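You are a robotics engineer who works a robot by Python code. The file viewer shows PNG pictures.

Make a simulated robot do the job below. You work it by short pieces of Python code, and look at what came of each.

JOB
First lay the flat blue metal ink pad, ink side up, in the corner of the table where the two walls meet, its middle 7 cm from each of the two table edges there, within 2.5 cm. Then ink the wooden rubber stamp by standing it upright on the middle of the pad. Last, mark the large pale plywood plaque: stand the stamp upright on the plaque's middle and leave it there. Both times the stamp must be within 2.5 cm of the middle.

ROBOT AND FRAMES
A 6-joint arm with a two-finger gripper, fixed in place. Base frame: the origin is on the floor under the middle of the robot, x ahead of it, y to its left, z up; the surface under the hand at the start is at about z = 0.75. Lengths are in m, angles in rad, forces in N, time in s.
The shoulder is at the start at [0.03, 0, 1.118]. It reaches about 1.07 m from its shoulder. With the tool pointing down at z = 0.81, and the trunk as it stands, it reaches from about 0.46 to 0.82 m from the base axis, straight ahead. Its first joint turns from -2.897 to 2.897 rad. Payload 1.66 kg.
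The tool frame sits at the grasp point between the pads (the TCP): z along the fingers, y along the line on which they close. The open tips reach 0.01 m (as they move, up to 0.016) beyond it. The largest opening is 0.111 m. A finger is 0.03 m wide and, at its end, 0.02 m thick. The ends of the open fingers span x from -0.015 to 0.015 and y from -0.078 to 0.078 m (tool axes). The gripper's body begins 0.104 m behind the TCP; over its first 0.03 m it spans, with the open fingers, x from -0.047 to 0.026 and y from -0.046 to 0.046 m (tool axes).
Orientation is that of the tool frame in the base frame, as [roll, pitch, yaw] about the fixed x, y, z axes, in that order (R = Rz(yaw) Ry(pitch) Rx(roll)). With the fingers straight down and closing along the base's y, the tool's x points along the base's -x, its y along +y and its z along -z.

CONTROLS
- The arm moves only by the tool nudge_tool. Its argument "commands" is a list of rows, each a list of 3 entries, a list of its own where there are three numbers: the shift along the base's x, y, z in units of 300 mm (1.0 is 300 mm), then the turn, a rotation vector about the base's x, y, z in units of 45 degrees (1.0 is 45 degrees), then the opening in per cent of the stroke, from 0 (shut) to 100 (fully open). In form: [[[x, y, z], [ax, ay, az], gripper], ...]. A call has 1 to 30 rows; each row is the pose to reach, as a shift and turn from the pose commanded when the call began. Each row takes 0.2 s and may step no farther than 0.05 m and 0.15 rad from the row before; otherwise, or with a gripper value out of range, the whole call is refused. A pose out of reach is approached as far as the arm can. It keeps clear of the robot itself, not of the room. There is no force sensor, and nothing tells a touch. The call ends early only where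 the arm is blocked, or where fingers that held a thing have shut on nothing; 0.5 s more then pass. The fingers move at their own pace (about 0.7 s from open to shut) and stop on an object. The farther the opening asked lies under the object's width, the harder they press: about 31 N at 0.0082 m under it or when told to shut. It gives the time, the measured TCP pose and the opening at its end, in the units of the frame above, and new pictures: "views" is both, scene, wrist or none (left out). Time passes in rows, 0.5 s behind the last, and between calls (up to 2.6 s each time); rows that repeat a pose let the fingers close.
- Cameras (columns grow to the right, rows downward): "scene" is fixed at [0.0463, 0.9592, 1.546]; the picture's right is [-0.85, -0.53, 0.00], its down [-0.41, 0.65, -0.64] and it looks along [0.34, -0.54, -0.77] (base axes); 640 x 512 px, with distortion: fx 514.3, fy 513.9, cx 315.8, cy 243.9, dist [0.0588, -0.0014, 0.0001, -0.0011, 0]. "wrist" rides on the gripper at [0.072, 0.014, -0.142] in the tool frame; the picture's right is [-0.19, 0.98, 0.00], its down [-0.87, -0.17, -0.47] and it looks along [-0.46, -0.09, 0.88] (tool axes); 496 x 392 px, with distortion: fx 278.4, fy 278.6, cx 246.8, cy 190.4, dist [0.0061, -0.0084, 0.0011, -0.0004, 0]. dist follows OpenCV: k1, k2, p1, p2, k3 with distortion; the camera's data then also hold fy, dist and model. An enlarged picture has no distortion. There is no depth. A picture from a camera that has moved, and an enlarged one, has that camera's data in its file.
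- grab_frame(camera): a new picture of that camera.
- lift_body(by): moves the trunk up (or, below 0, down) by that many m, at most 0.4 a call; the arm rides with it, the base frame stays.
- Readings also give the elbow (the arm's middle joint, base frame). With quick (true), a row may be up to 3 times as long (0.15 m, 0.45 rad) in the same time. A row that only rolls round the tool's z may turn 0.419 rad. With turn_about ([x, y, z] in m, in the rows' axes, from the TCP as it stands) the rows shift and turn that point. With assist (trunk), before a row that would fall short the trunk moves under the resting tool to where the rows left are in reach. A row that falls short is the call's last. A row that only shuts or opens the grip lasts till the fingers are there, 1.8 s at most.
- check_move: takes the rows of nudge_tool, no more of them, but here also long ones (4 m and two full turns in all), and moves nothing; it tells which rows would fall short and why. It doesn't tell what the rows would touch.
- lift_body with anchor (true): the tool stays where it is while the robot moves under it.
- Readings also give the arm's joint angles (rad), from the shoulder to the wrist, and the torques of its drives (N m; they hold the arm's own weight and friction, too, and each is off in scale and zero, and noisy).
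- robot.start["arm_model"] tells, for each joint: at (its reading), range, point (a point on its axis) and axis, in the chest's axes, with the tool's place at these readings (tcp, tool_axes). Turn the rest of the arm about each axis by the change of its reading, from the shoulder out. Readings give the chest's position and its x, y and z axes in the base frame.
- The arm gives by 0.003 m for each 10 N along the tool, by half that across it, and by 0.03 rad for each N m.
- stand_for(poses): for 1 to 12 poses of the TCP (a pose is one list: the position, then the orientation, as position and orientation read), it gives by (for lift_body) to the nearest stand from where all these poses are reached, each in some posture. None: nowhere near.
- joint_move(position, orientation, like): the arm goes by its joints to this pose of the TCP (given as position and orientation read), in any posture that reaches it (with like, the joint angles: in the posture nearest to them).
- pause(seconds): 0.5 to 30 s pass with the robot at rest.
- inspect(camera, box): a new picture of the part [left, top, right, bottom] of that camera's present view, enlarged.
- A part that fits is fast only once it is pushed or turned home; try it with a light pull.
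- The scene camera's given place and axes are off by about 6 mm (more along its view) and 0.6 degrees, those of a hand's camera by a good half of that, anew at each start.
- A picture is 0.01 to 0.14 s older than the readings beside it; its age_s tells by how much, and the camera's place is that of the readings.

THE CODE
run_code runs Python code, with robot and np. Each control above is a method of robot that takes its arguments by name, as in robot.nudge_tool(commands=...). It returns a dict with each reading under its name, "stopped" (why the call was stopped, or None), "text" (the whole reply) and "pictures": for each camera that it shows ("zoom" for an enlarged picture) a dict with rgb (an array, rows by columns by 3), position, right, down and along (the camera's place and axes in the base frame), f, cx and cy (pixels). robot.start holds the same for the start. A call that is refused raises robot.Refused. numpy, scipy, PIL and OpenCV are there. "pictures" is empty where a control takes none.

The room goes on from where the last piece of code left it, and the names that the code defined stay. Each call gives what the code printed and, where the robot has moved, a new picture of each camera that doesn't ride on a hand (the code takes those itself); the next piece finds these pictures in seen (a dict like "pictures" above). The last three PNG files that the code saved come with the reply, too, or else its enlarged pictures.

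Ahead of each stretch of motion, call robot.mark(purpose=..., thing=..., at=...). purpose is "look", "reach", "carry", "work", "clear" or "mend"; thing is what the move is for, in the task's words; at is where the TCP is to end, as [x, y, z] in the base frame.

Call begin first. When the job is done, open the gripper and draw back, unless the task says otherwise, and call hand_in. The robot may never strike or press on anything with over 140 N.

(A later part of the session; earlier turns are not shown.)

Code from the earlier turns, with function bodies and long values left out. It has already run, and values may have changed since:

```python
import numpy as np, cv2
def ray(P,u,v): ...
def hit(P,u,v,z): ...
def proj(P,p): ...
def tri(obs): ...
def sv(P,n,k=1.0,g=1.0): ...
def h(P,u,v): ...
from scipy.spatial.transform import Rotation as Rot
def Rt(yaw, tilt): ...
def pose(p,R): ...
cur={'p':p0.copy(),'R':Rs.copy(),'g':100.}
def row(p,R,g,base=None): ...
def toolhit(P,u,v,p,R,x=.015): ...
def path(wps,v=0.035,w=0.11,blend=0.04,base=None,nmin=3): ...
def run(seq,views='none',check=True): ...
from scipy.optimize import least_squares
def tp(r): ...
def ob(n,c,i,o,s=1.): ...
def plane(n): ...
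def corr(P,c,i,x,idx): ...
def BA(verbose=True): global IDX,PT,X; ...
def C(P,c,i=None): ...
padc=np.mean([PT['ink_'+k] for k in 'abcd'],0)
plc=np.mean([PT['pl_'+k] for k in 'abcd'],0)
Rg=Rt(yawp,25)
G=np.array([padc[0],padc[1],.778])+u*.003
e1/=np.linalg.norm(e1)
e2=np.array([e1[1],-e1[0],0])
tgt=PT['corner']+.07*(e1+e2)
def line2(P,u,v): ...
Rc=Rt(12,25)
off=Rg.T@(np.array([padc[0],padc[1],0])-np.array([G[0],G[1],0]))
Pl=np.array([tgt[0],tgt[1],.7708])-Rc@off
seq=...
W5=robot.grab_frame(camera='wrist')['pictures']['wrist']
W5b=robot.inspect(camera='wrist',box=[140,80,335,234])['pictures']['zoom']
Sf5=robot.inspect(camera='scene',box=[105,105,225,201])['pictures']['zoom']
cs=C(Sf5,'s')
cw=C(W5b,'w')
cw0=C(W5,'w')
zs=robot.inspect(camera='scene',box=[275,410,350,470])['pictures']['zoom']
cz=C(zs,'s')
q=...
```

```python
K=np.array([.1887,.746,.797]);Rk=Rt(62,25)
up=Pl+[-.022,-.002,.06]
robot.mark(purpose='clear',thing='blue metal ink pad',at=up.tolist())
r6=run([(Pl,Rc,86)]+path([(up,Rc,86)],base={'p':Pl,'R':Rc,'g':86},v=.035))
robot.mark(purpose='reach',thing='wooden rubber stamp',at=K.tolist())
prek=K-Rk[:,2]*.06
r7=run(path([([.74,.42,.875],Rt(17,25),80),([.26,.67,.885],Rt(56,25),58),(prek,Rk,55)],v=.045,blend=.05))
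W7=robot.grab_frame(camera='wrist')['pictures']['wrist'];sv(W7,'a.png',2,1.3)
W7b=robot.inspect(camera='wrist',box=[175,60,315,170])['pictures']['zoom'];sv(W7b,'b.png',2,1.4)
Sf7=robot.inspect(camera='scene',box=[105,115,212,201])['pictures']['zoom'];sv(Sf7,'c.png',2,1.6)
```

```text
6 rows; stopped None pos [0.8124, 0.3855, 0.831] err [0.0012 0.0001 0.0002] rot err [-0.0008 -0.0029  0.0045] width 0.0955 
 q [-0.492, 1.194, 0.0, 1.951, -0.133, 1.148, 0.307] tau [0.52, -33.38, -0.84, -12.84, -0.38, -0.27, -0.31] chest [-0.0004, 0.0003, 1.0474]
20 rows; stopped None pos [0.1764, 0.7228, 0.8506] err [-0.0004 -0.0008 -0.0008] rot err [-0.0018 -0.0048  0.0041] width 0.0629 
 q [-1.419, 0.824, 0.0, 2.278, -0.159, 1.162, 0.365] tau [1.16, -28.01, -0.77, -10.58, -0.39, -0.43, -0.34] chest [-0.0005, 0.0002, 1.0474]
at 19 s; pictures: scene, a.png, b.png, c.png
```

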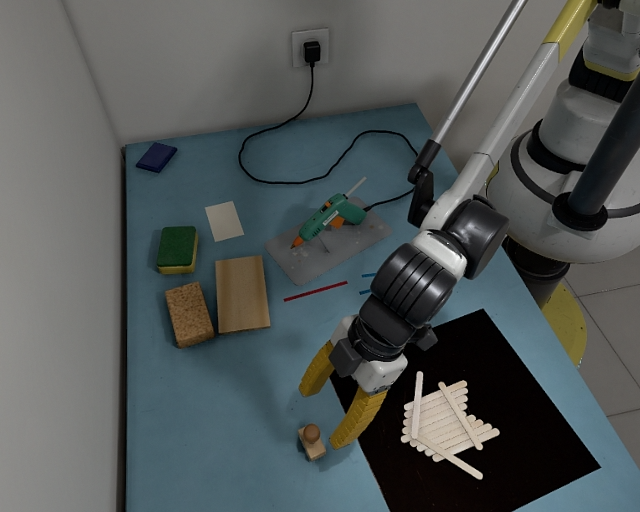

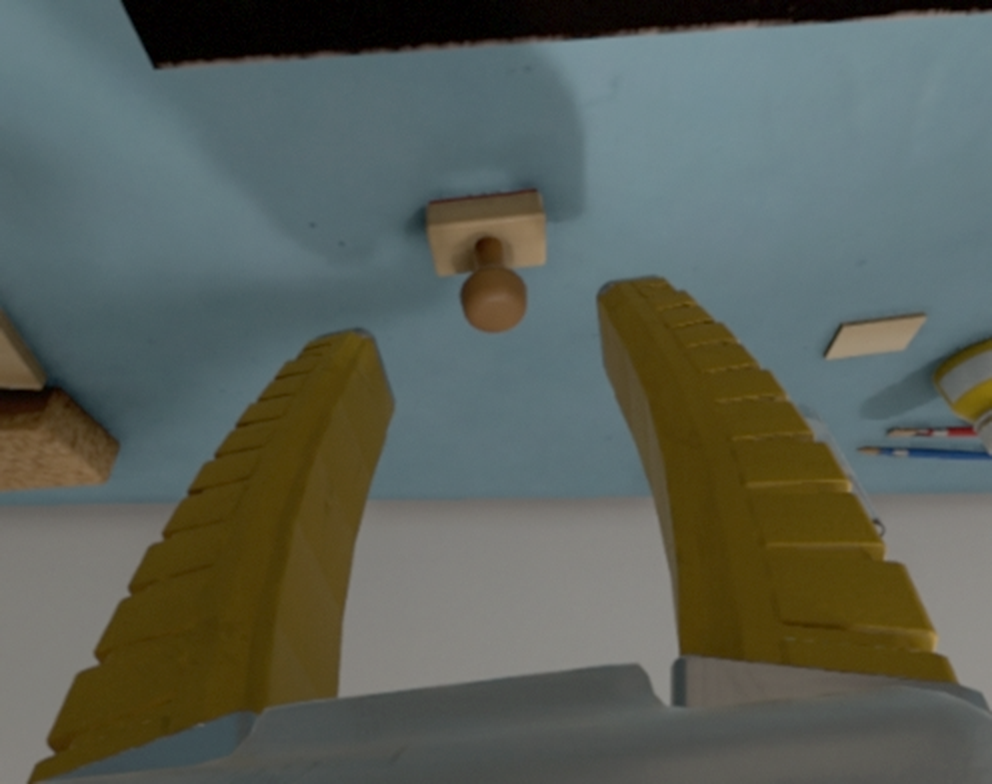

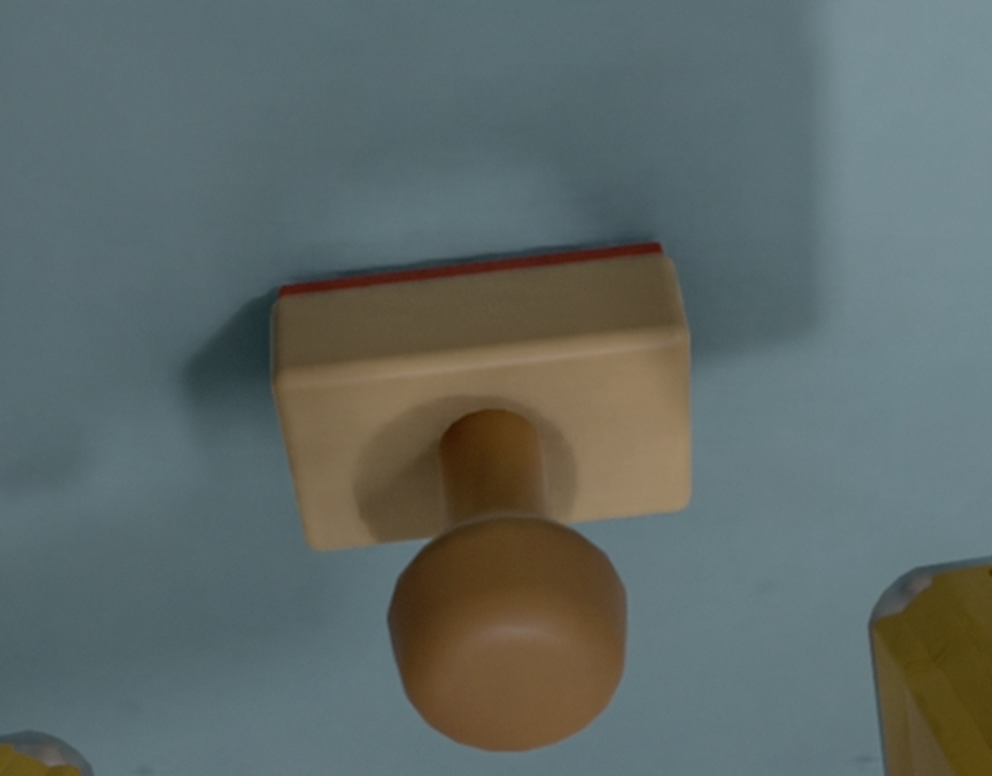

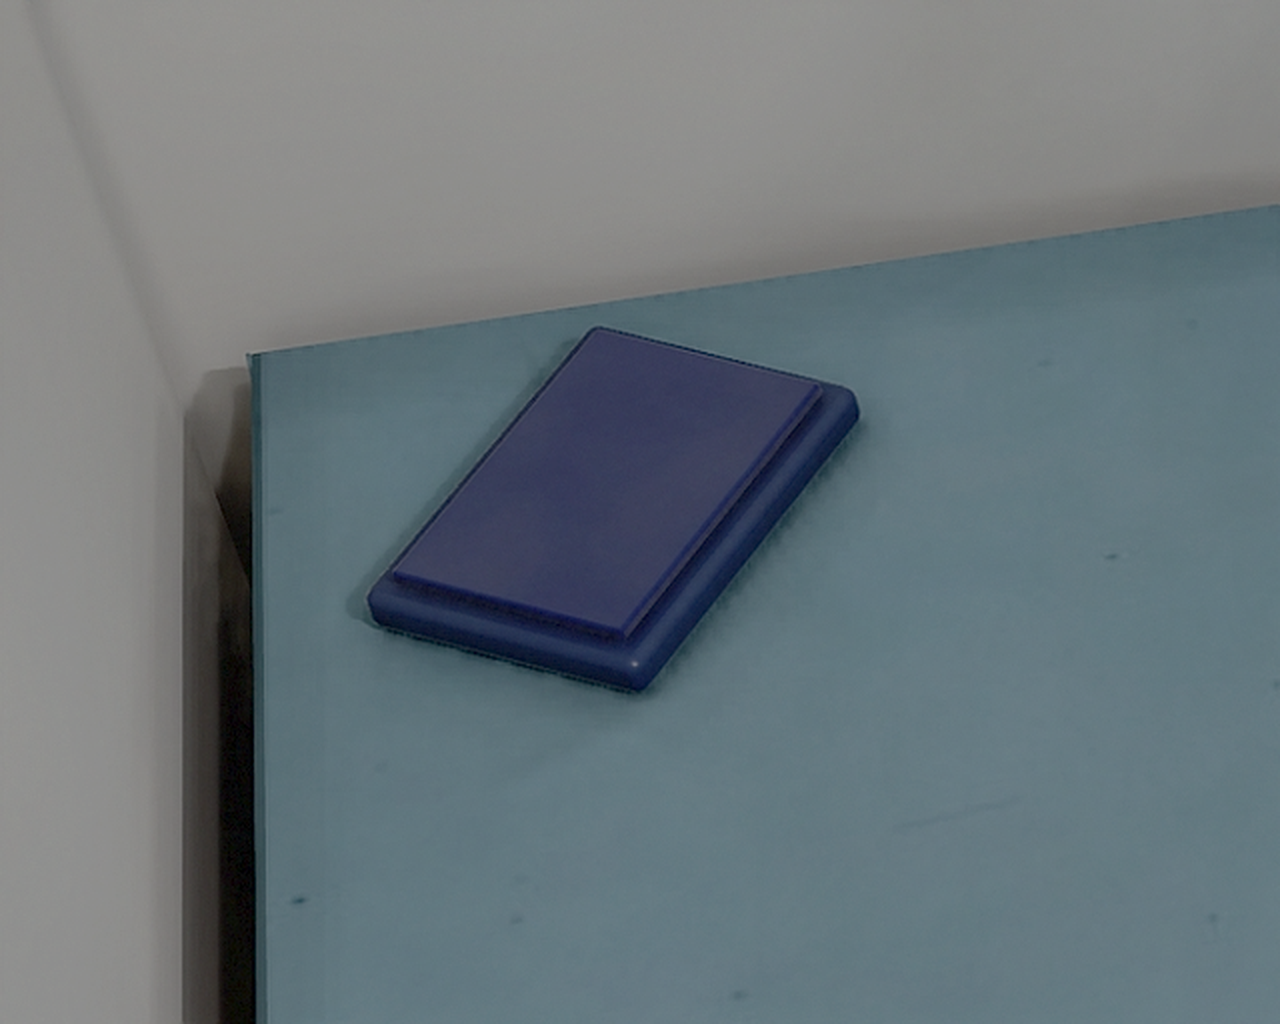

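```python
cw=C(W7b,'w');cs=C(Sf7,'s')
Kk,e=tri([h(cz,626,400),h(cw,507,632)]);print('knob',Kk,e)
print('widest',tri([h(cz,626,396),h(cw,507,614)]))
for a,b in [((869,695),(691,333)),((608,815),(692,508)),((389,344),(311,552)),((645,224),(273,380)),((855,762),(660,242))]: print(tri([h(cz,*a),h(cw,*b)]))
q=np.array([hit(*h(cs,*uv),.7625) for uv in [(597,329),(822,383),(624,633),(392,574)]]);pad2=q.mean(0);cn=hit(*h(cs,246,354),.75)
print('pad',pad2,(pad2-cn)@e1,(pad2-cn)@e2)
q=np.array([hit(*h(C(W7,'w'),*uv),.754) for uv in [(843,324),(927,316),(905,349),(826,359)]]);print('tile',q.mean(0),np.linalg.norm(q[0]-q[1]),np.linalg.norm(q[1]-q[2]))
zp=robot.inspect(camera='scene',box=[205,248,280,340])['pictures']['zoom'];sv(zp,'a.png',2,1.5)
zt=robot.inspect(camera='wrist',box=[376,130,496,280])['pictures']['zoom'];sv(zt,'b.png',2,1.3)
```

```text
knob [0.1874 0.7471 0.7987] [np.float64(0.0006239592316993361), np.float64(0.0006239592316994005)]
widest (array([0.1874, 0.7464, 0.7969]), [np.float64(0.0011823000146278045), np.float64(0.0011823000146278003)])
(array([0.1614, 0.749 , 0.7698]), [np.float64(0.0010184321631297164), np.float64(0.001018432163129729)])
(array([0.175 , 0.7693, 0.7701]), [np.float64(0.0012336355208928576), np.float64(0.0012336355208929595)])
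(array([0.213 , 0.7453, 0.7691]), [np.float64(0.0009615894665553051), np.float64(0.0009615894665552724)])
(array([0.1995, 0.7244, 0.7691]), [np.float64(0.0009081733265642917), np.float64(0.0009081733265642025)])
(array([0.1626, 0.7493, 0.7513]), [np.float64(0.0007244441688697014), np.float64(0.000724444168869643)])
pad [0.8296 0.3864 0.7625] 0.0713857979324279 0.0693335996507033
tile [0.0689 0.9509 0.754 ] 0.04575689718429749 0.028106895358386386
at 19 s; pictures: a.png, b.png
```

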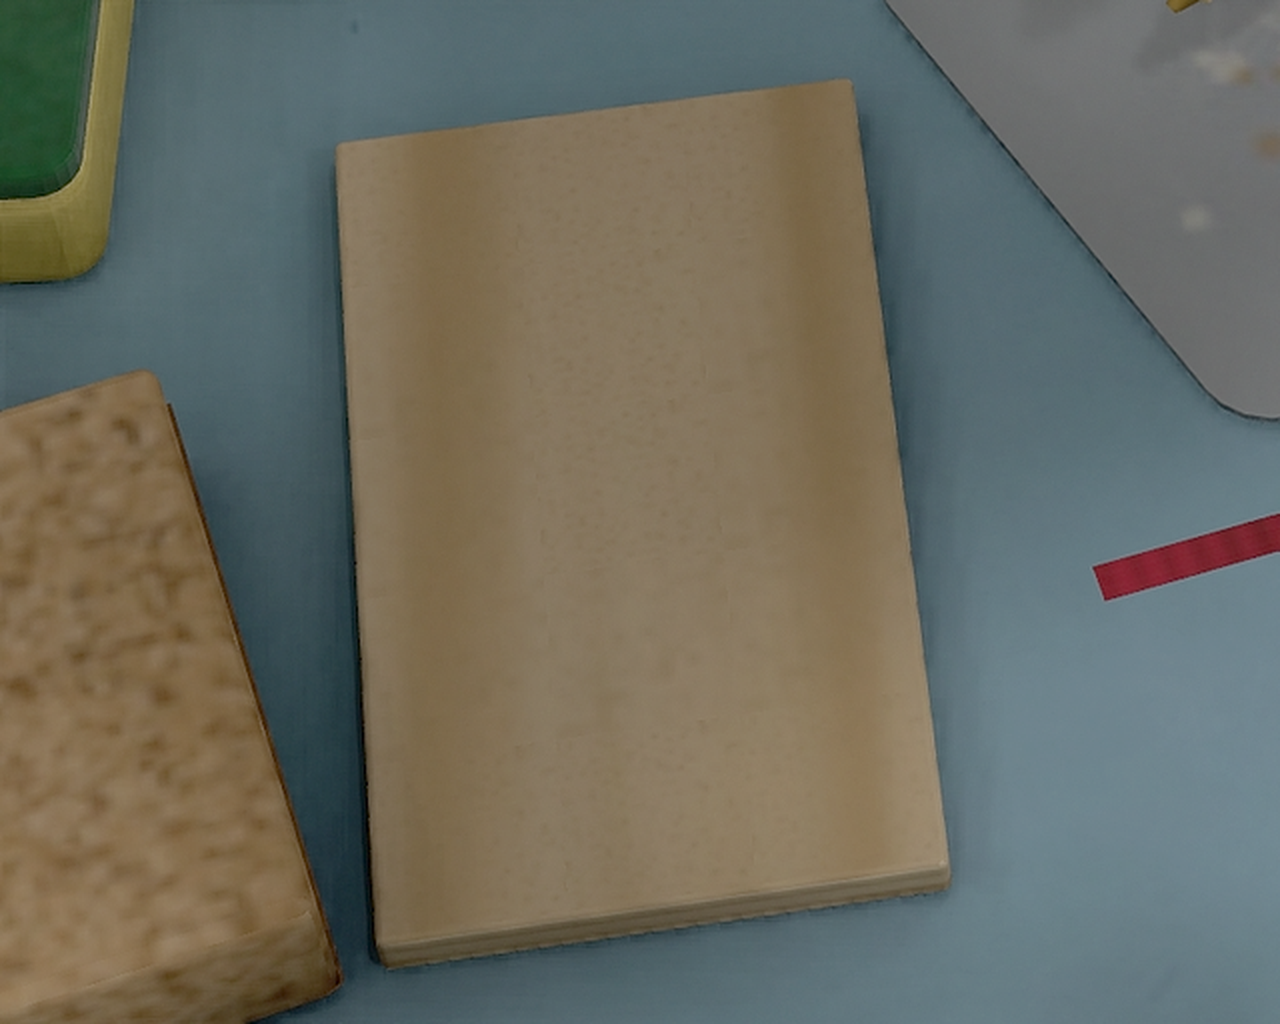

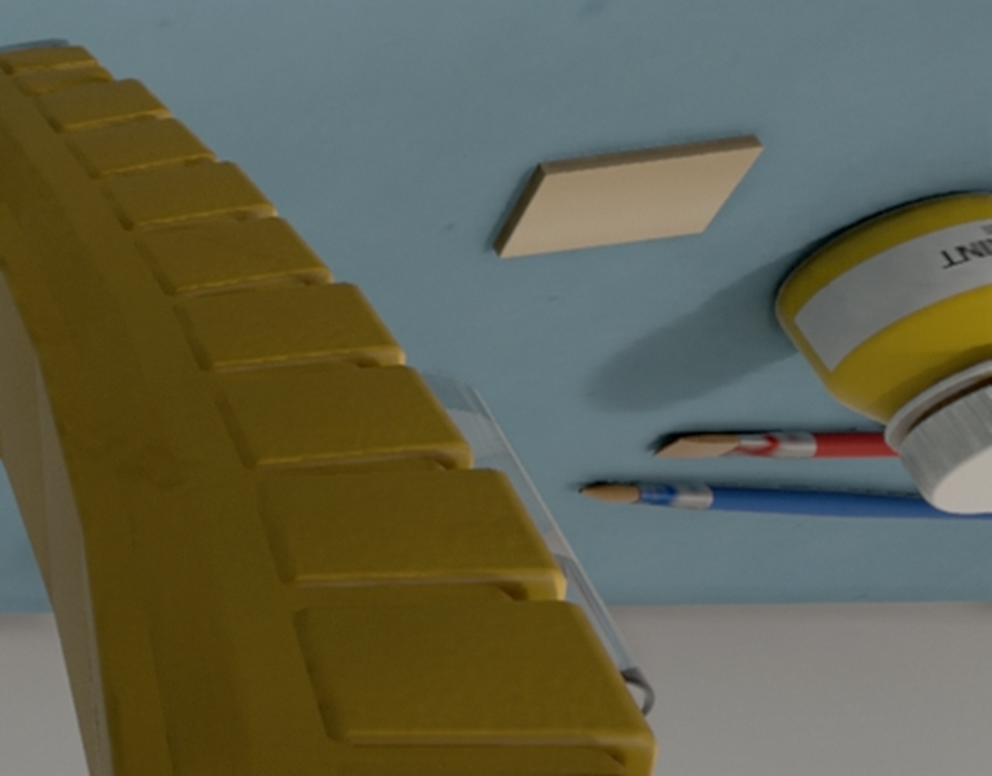

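```python
K=np.array([.1874,.7473,.7985]);Rk=Rt(60,25)
robot.mark(purpose='reach',thing='wooden rubber stamp',at=K.tolist())
r8=run(path([(K,Rk,48)],v=.025)+[(K,Rk,48),(K,Rk,10)])
W8=robot.grab_frame(camera='wrist')['pictures']['wrist'];sv(W8,'a.png',2,1.3)
W8b=robot.inspect(camera='wrist',box=[160,90,335,228])['pictures']['zoom'];sv(W8b,'b.png',2,1.4)
Sf8=robot.inspect(camera='scene',box=[262,385,382,481])['pictures']['zoom'];sv(Sf8,'c.png',2,1.4)
```

```text
8 rows; stopped None pos [0.1875, 0.7464, 0.7973] err [ 0.0001 -0.0009 -0.0012] rot err [-0.0006 -0.0044  0.0035] width 0.016 
 q [-1.414, 0.97, 0.0, 2.316, -0.166, 1.164, 0.394] tau [0.74, -29.11, -0.9, -10.58, -0.48, -0.38, -0.28] chest [-0.0004, 0.0003, 1.0474]
at 22 s; pictures: scene, a.png, b.png, c.png
```

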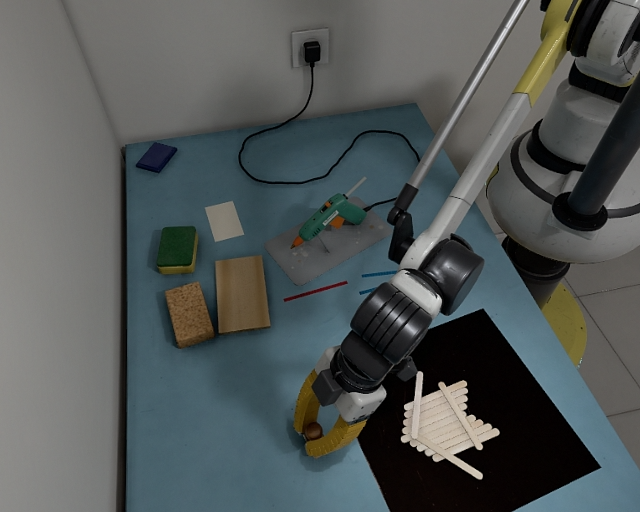

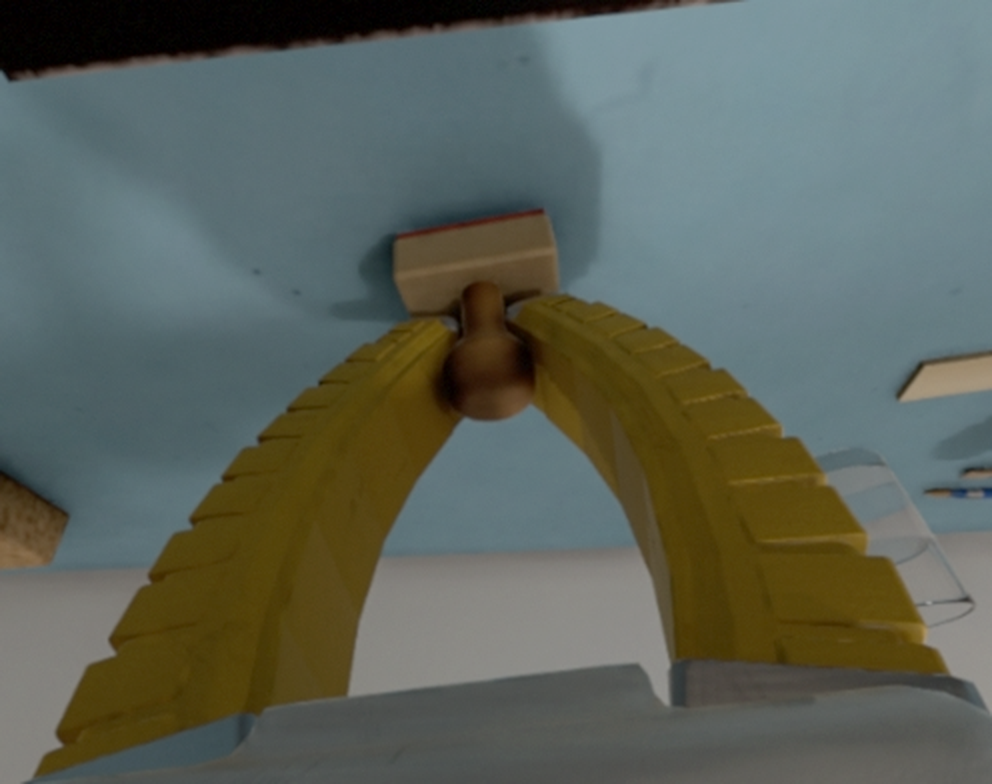

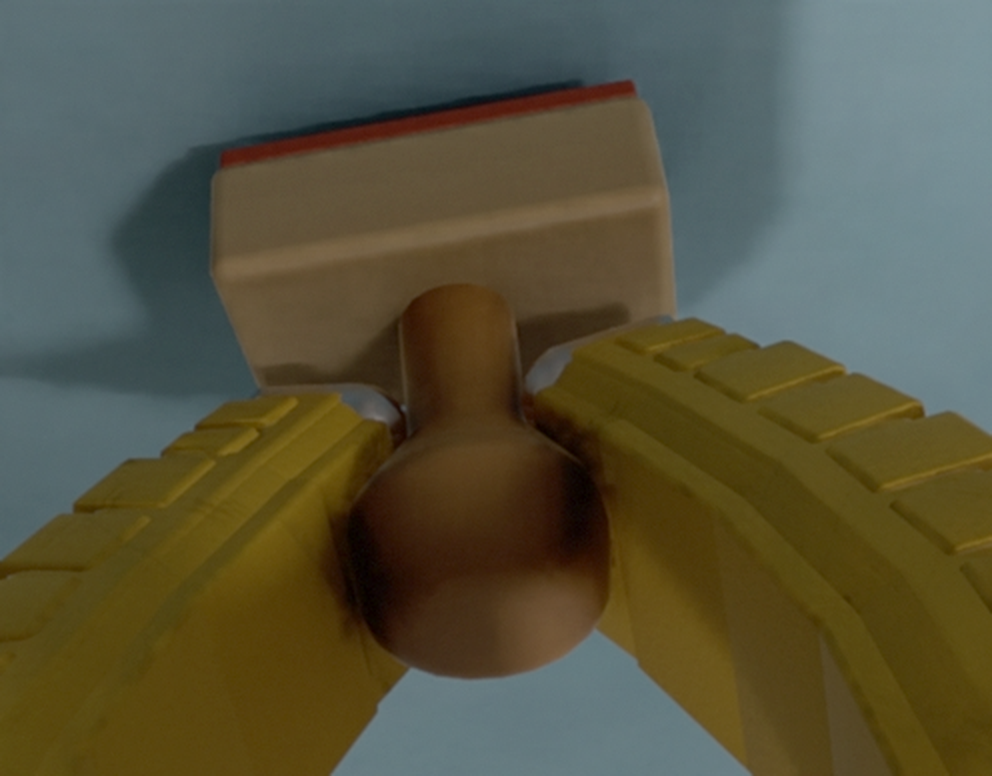

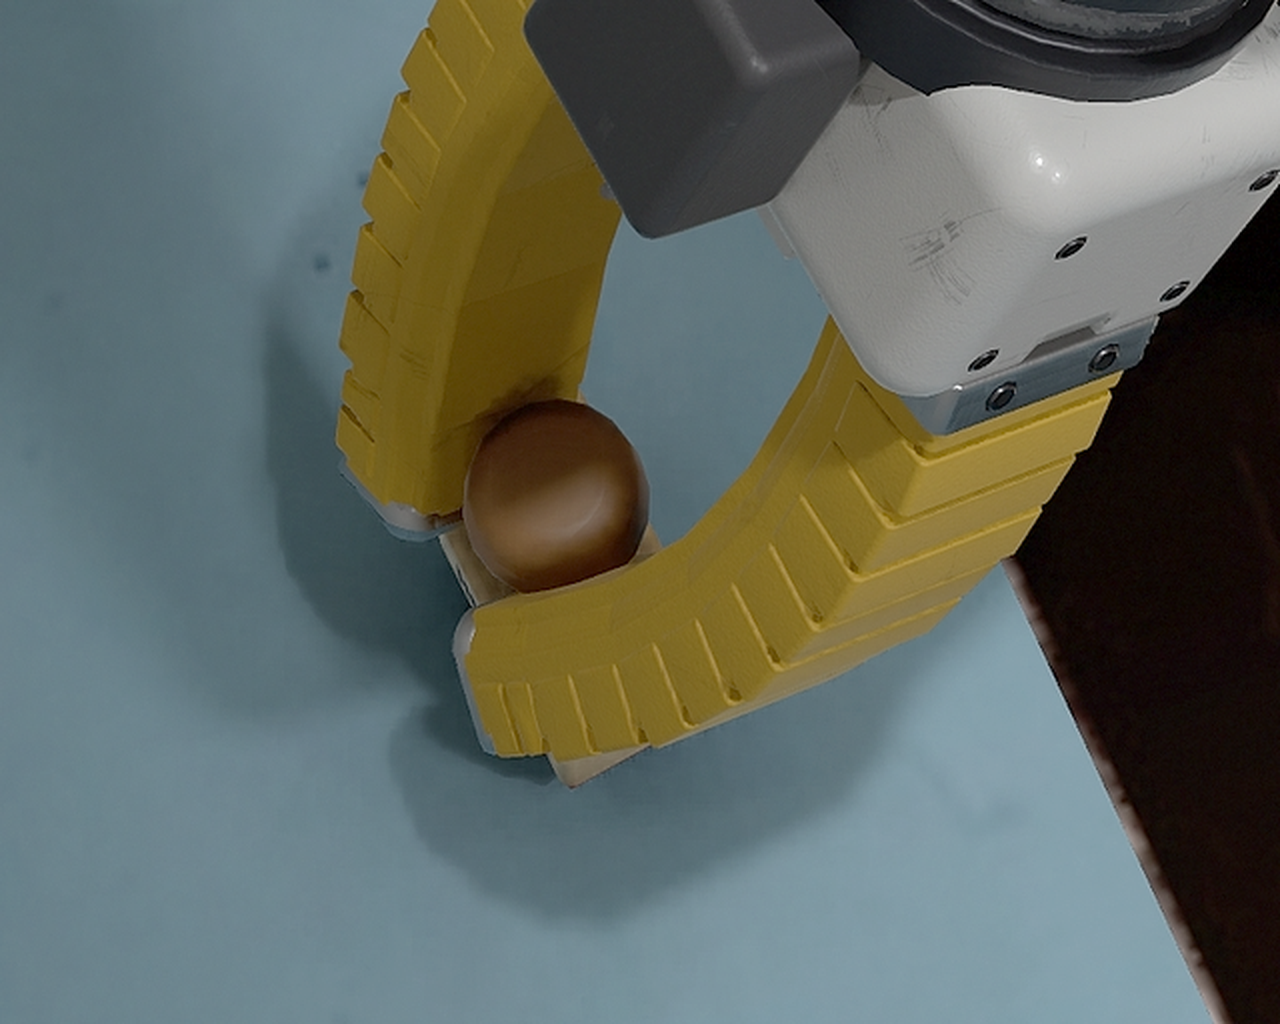

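```python
cw7=C(W7b,'w');cw=C(W8b,'w')
for n,uv,z in [('rubber r',(660,242),.7505),('rubber l',(280,287),.7505),('top r',(691,333),.7695),('top l',(273,380),.7695),('knob',(507,632),.7987)]:
    print(n,proj(cw,hit(*h(cw7,*uv),z))*2+.5)
Ri=Rt(17,25)
I=np.array([pad2[0],pad2[1]+.001,.7985+.0122])
robot.mark(purpose='carry',thing='wooden rubber stamp',at=I.tolist())
r9=run(path([(K+[.003,-.003,.085],Rk,10),([.52,.55,.895],Rt(38,25),10),(I+[-.005,0,.075],Ri,10),(I+[0,0,.018],Ri,10)],v=.04,blend=.05))
W9b=robot.inspect(camera='wrist',box=[160,90,335,228])['pictures']['zoom'];sv(W9b,'b.png',2,1.6)
W9=robot.grab_frame(camera='wrist')['pictures']['wrist'];sv(W9,'a.png',2,1.5)
Sf9=robot.inspect(camera='scene',box=[100,95,210,183])['pictures']['zoom'];sv(Sf9,'c.png',2,1.6)
```

```text
rubber r [635.3776  97.593 ]
rubber l [242.5735 156.3248]
top r [670.3685 199.8646]
top l [230.0993 262.2644]
knob [480.7797 531.4969]
25 rows; stopped None pos [0.8295, 0.3871, 0.8274] err [-0.0001 -0.0003 -0.0013] rot err [-0.0064  0.0005 -0.0009] width 0.0157 
 q [-0.473, 1.258, 0.0, 1.888, -0.084, 1.143, 0.194] tau [0.44, -35.09, -0.78, -13.33, -0.34, -0.38, -0.3] chest [-0.0004, 0.0003, 1.0474]
at 27 s; pictures: scene, b.png, a.png, c.png
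```

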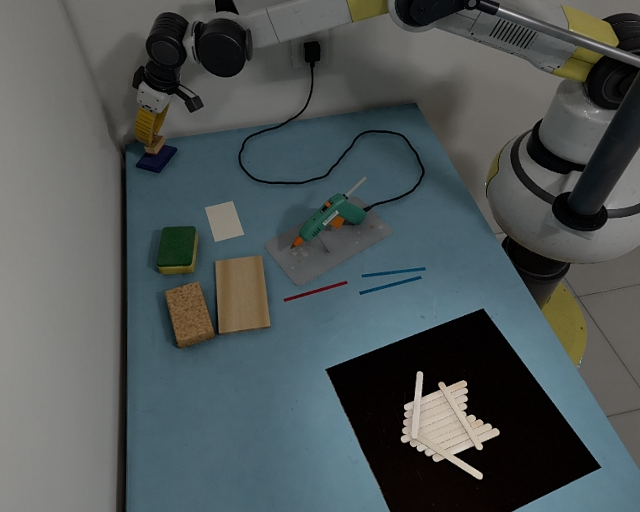

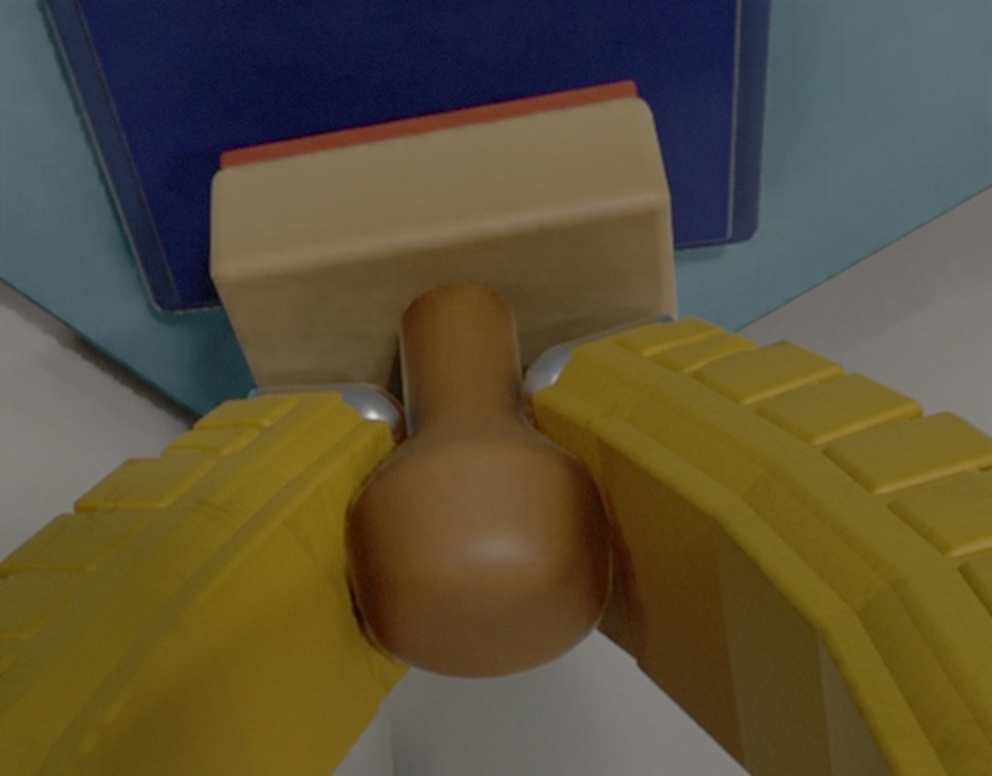

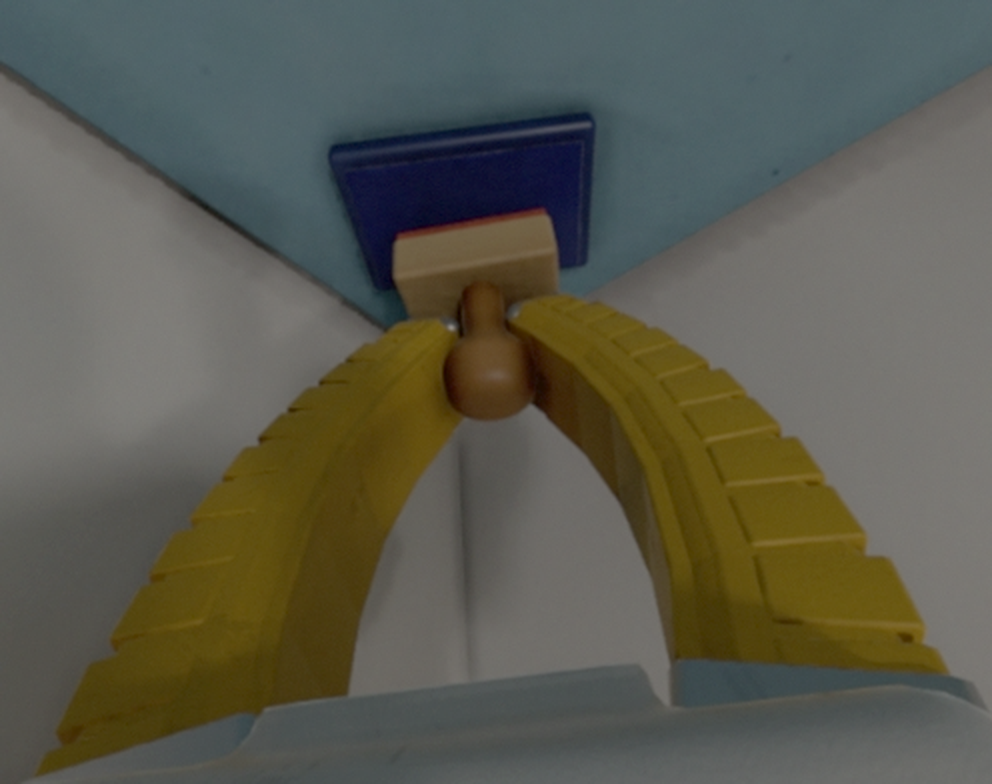

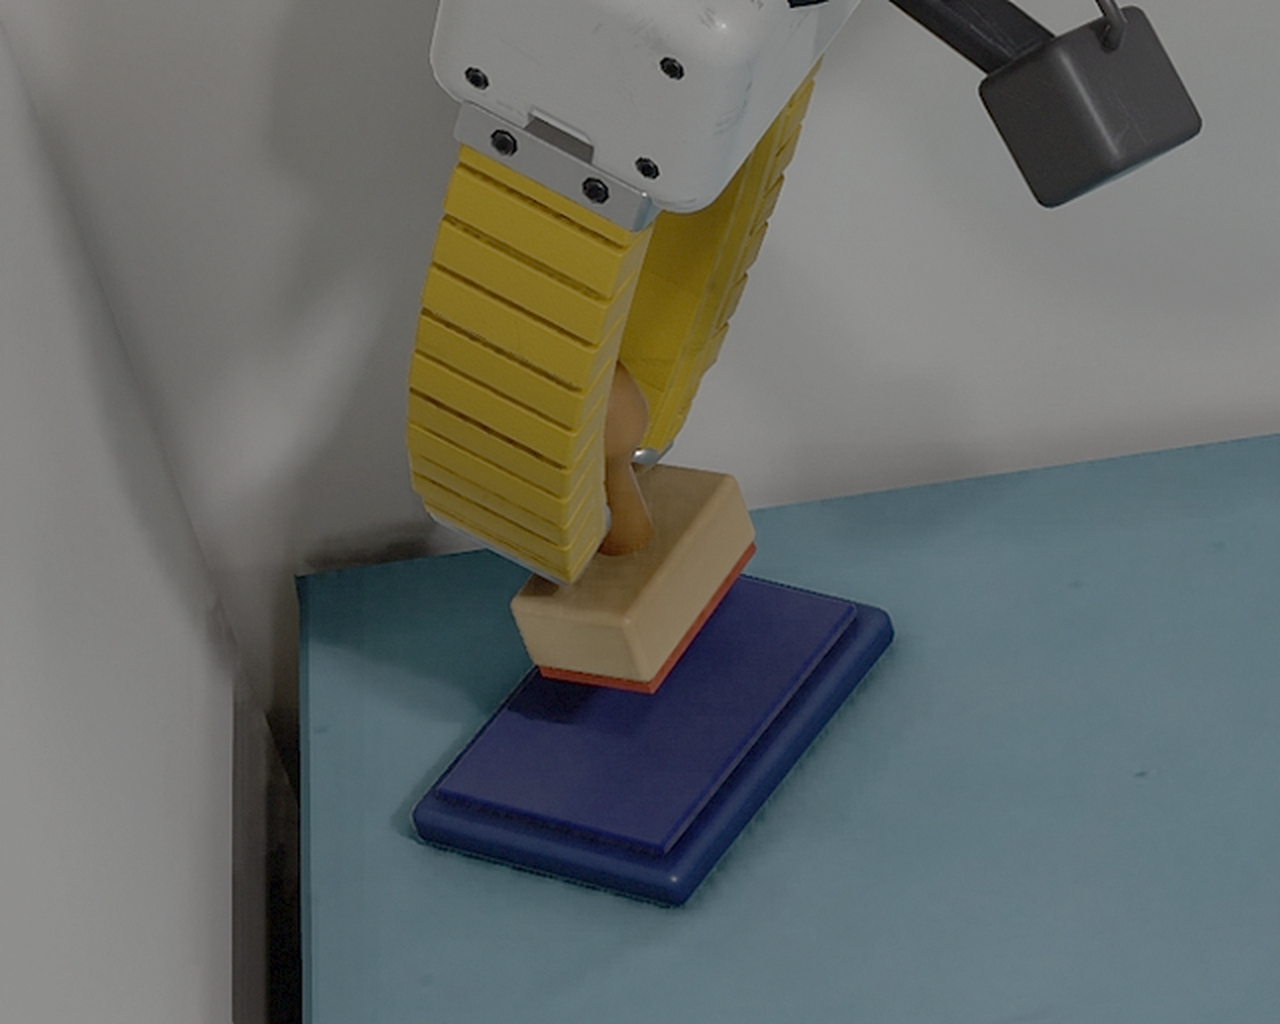

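```python
cs=C(Sf9,'s');cw=C(W9b,'w');cw0=C(W9,'w')
a=tri([h(cs,652,693),h(cw,634,81)]);b=tri([h(cs,755,552),h(cw,221,152)]);c=tri([h(cs,665,849),h(cw0,585,140)]);d=tri([h(cs,857,605),h(cw0,343,171)])
print(a,b,c,d)
gap=(a[0][2]+b[0][2]-c[0][2]-d[0][2])/2;print('gap',gap)
assert .014<gap<.022
I[2]=cur['p'][2]-gap-.0008;print(I)
robot.mark(purpose='carry',thing='wooden rubber stamp',at=I.tolist())
r10=run(path([(I,Ri,10)],v=.012)+[(I,Ri,10)])
W10b=robot.inspect(camera='wrist',box=[160,90,335,228])['pictures']['zoom'];sv(W10b,'a.png',2,1.6)
robot.mark(purpose='clear',thing='wooden rubber stamp',at=I.tolist())
r11=run([(I,Ri,22),(I,Ri,38),(I,Ri,55)])
W11b=robot.inspect(camera='wrist',box=[160,90,335,228])['pictures']['zoom'];sv(W11b,'b.png',2,1.6)
Sf11=robot.inspect(camera='scene',box=[100,95,210,183])['pictures']['zoom'];sv(Sf11,'c.png',2,1.6);print(r10['t'],r11['t'])
```

```text
(array([0.806 , 0.4033, 0.7868]), [np.float64(0.00019556995036471638), np.float64(0.00019556995036461544)]) (array([0.8182, 0.3612, 0.786 ]), [np.float64(0.0001459568720641549), np.float64(0.0001459568720644155)]) (array([0.7973, 0.4177, 0.7624]), [np.float64(0.00030437499977993484), np.float64(0.0003043749997798962)]) (array([0.8136, 0.344 , 0.7623]), [np.float64(5.631783437146078e-06), np.float64(5.631783437219499e-06)])
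gap 0.024022176039283638
Traceback (most recent call last):
  File "code20", line 5, in <module>
    assert .014<gap<.022
           ^^^^^^^^^^^^^
AssertionError
at 27 s; pictures: none, as the robot has not moved
```

```python
ta=tri([h(cs,627,620),h(cw,668,196)]);tb=tri([h(cs,736,474),h(cw,210,273)])
print(ta,tb)
# rigid fit of the stamp: model from the pictures taken while it stood on the table
yaw0=np.radians(57.3);c0=np.array([.1873,.747,.7505]);Rz0=Rot.from_euler('z',yaw0).as_matrix()
M={}
for n,uv,z in [('rr',(660,242),.7505),('rl',(280,287),.7505),('tr',(691,333),.7695),('tl',(273,380),.7695),('k',(507,632),.7987),('fr',(692,508),.7695)]:
    M[n]=Rz0.T@(hit(*h(cw7,*uv),z)-c0)
print(M)
M['rfr']=M['rr']*[-1,1,1]
def fit(ob_,x0):
    f=lambda x:np.concatenate([(proj(P,x[:3]+Rot.from_euler('xyz',x[3:]).as_matrix()@M[n])-[u,v]) for n,(P,u,v) in ob_])
    s=least_squares(f,x0);print(s.x[:3],np.degrees(s.x[3:]),np.round(s.fun,1));return s.x
xs=fit([('rr',h(cs,652,693)),('rl',h(cs,755,552)),('tr',h(cs,627,620)),('tl',h(cs,736,474)),('fr',h(cs,508,603)),('rfr',h(cs,541,676)),
 ('rr',h(cw,634,81)),('rl',h(cw,221,152)),('tr',h(cw,668,196)),('tl',h(cw,210,273)),('k',h(cw,480,549))],[.82,.385,.786,0,0,.28])
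```

```text
(array([0.8058, 0.404 , 0.8054]), [np.float64(0.00018514547368085867), np.float64(0.00018514547368118854)]) (array([0.8181, 0.3606, 0.8049]), [np.float64(0.0002220600651113181), np.float64(0.0002220600651111357)])
{'rr': array([-0.0112,  0.0227,  0.    ]), 'rl': array([-0.0114, -0.021 ,  0.    ]), 'tr': array([-0.0126,  0.0238,  0.019 ]), 'tl': array([-0.013 , -0.0216,  0.019 ]), 'k': array([-0.0002,  0.0005,  0.0482]), 'fr': array([0.012 , 0.0236, 0.019 ])}
[0.8236 0.3846 0.7856] [-0.2699  2.6677 15.6783] [-1.6  0.7 -1.1 -0.7 -1.3  0.5 -0.2 -1.   0.2 -0.7  1.3  0.5 -0.8 -0.6
  0.3  0.4  1.1 -1.3 -0.2 -1.  -1.1  1.4]
at 27 s; pictures: none, as the robot has not moved
```

```python
sb=cur['R'].T@(xs[:3]-cur['p'])   # stamp's sole in the (commanded) tool frame
Ri=Rt(16,27.5)
I=np.array([pad2[0],pad2[1],.7624-.0006])-Ri@sb;print(I)
robot.mark(purpose='carry',thing='wooden rubber stamp',at=I.tolist())
r10=run(path([(I,Ri,10)],v=.012)+[(I,Ri,10)])
W10b=robot.inspect(camera='wrist',box=[160,90,335,228])['pictures']['zoom'];sv(W10b,'a.png',2,1.6)
Sf10=robot.inspect(camera='scene',box=[100,95,210,183])['pictures']['zoom']
robot.mark(purpose='clear',thing='wooden rubber stamp',at=I.tolist())
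r11=run([(I,Ri,55)])
W11b=robot.inspect(camera='wrist',box=[160,90,335,228])['pictures']['zoom'];sv(W11b,'b.png',2,1.6)
Sf11=robot.inspect(camera='scene',box=[100,95,210,183])['pictures']['zoom'];sv(Sf11,'c.png',2,1.6);print(r10['t'],r11['t'])
```

```text
[0.8338 0.3887 0.8051]
6 rows; stopped None pos [0.8336, 0.387, 0.8046] err [-0.0002 -0.0017 -0.0005] rot err [-0.0011  0.0017  0.0061] width 0.0149 
 q [-0.475, 1.279, 0.0, 1.951, -0.098, 1.101, 0.213] tau [0.28, -34.83, -0.83, -12.57, -0.33, -0.4, -0.25] chest [-0.0003, 0.0003, 1.0474]
1 rows; stopped None pos [0.8334, 0.387, 0.8047] err [-0.0004 -0.0017 -0.0004] rot err [-0.0011  0.0017  0.0061] width 0.0612 
 q [-0.475, 1.279, 0.0, 1.951, -0.098, 1.101, 0.213] tau [0.71, -34.48, -0.8, -12.79, -0.36, -0.44, -0.28] chest [-0.0004, 0.0003, 1.0474]
28.4 29.6
at 30 s; pictures: scene, a.png, b.png, c.png
```

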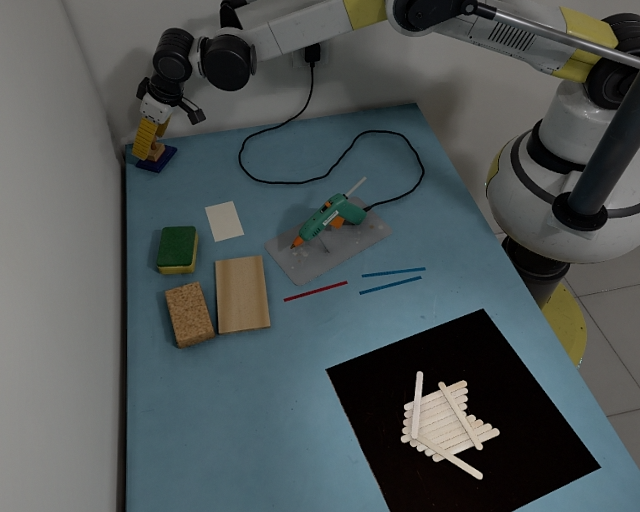

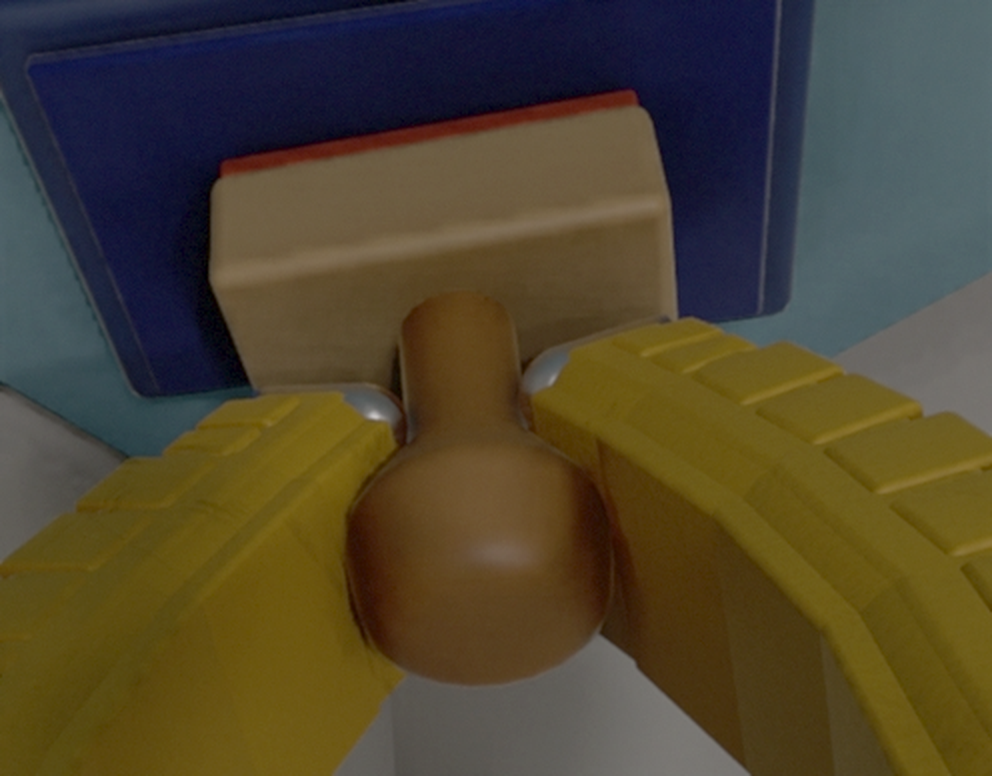

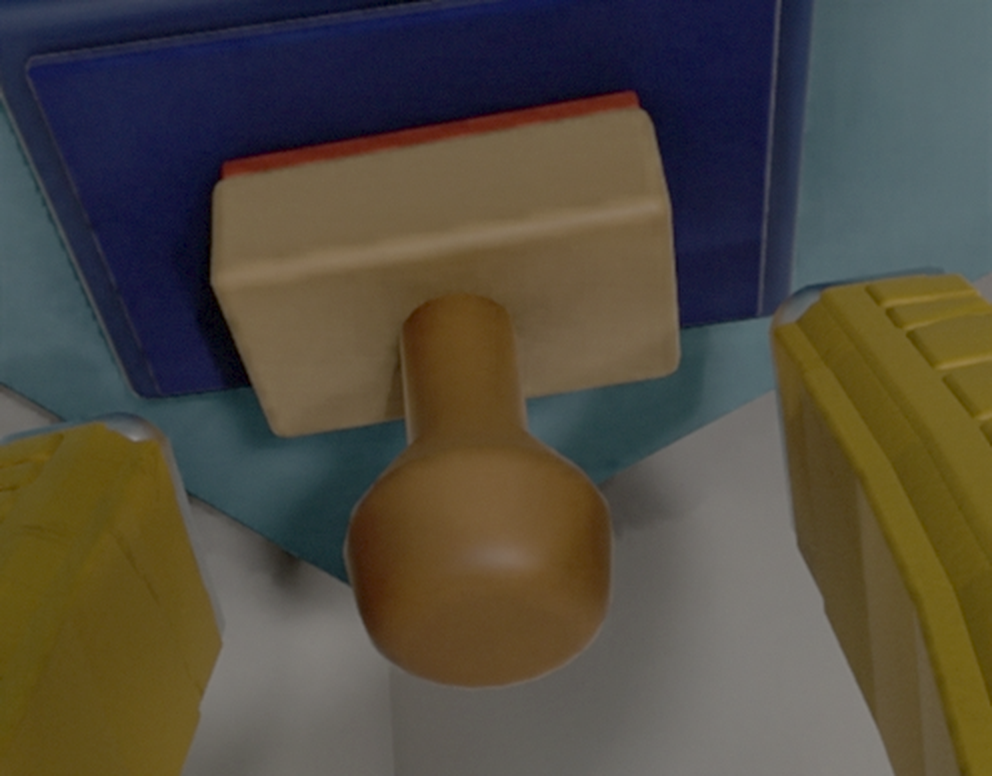

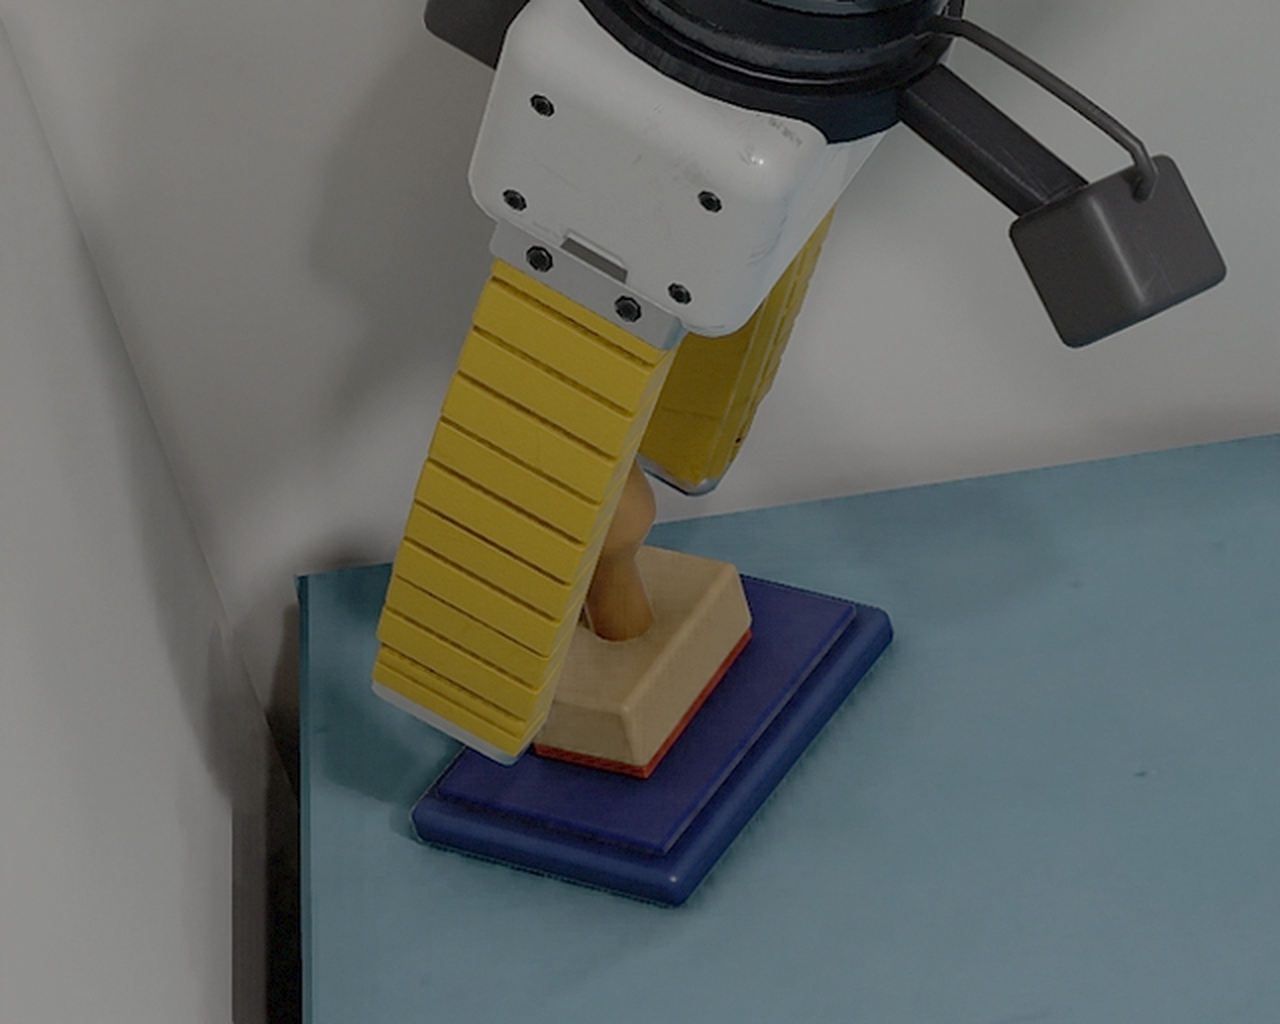

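```python
cs=C(Sf11,'s');cw=C(W11b,'w')
x11=fit([('rr',h(cs,647,778)),('rl',h(cs,751,636)),('tr',h(cs,627,708)),('tl',h(cs,736,563)),
 ('rr',h(cw,637,91)),('rl',h(cw,223,163)),('tr',h(cw,669,206)),('tl',h(cw,212,282)),('k',h(cw,479,558))],[.82,.385,.786,0,0,.28])
print('off pad middle',x11[:3]-pad2)
robot.mark(purpose='work',thing='wooden rubber stamp',at=I.tolist())
robot.pause(seconds=1.5)
robot.mark(purpose='reach',thing='wooden rubber stamp',at=I.tolist())
r12=run([(I,Ri,10)])
assert .0125<r12['width']<.03
W12b=robot.inspect(camera='wrist',box=[160,90,335,228])['pictures']['zoom']
sb=cur['R'].T@(x11[:3]-cur['p'])
Rp=Rt(42,27.5)
Q=np.array([plc[0],plc[1],.758])-Rp@sb
robot.mark(purpose='carry',thing='wooden rubber stamp',at=Q.tolist())
r13=run(path([(I+[-.006,0,.075],Ri,10),(Q+[.005,-.003,.085],Rp,10),(Q+[0,0,.018],Rp,10)],v=.04,blend=.04))
W13b=robot.inspect(camera='wrist',box=[160,90,335,228])['pictures']['zoom'];sv(W13b,'b.png',2,1.4)
W13=robot.grab_frame(camera='wrist')['pictures']['wrist'];sv(W13,'a.png',2,1.4)
Sf13=robot.inspect(camera='scene',box=[185,240,305,340])['pictures']['zoom'];sv(Sf13,'c.png',2,1.4)
```

```text
[0.8292 0.3865 0.7627] [-0.0076 -0.8019 15.2427] [ 0.6  2.5  0.7  2.3  1.5  2.5  2.5  1.2 -1.2  1.   0.4  1.6  1.4 -0.4
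 -0.7  0.3 -0.6  2.7]
off pad middle [-0.0004  0.      0.0002]
1 rows; stopped None pos [0.8334, 0.3871, 0.8045] err [-0.0004 -0.0016 -0.0006] rot err [-0.0011  0.0017  0.0061] width 0.0134 
 q [-0.475, 1.279, 0.0, 1.951, -0.098, 1.101, 0.213] tau [0.75, -34.48, -0.73, -12.9, -0.37, -0.47, -0.3] chest [-0.0004, 0.0003, 1.0474]
18 rows; stopped None pos [0.4452, 0.5876, 0.8179] err [-0.     -0.0006 -0.0005] rot err [-0.001   0.0004  0.0013] width 0.0134 
 q [-0.997, 0.836, 0.0, 2.416, -0.134, 1.11, 0.295] tau [0.37, -26.53, -0.74, -10.16, -0.34, -0.38, -0.31] chest [-0.0004, 0.0003, 1.0474]
at 36 s; pictures: scene, b.png, a.png, c.png
```

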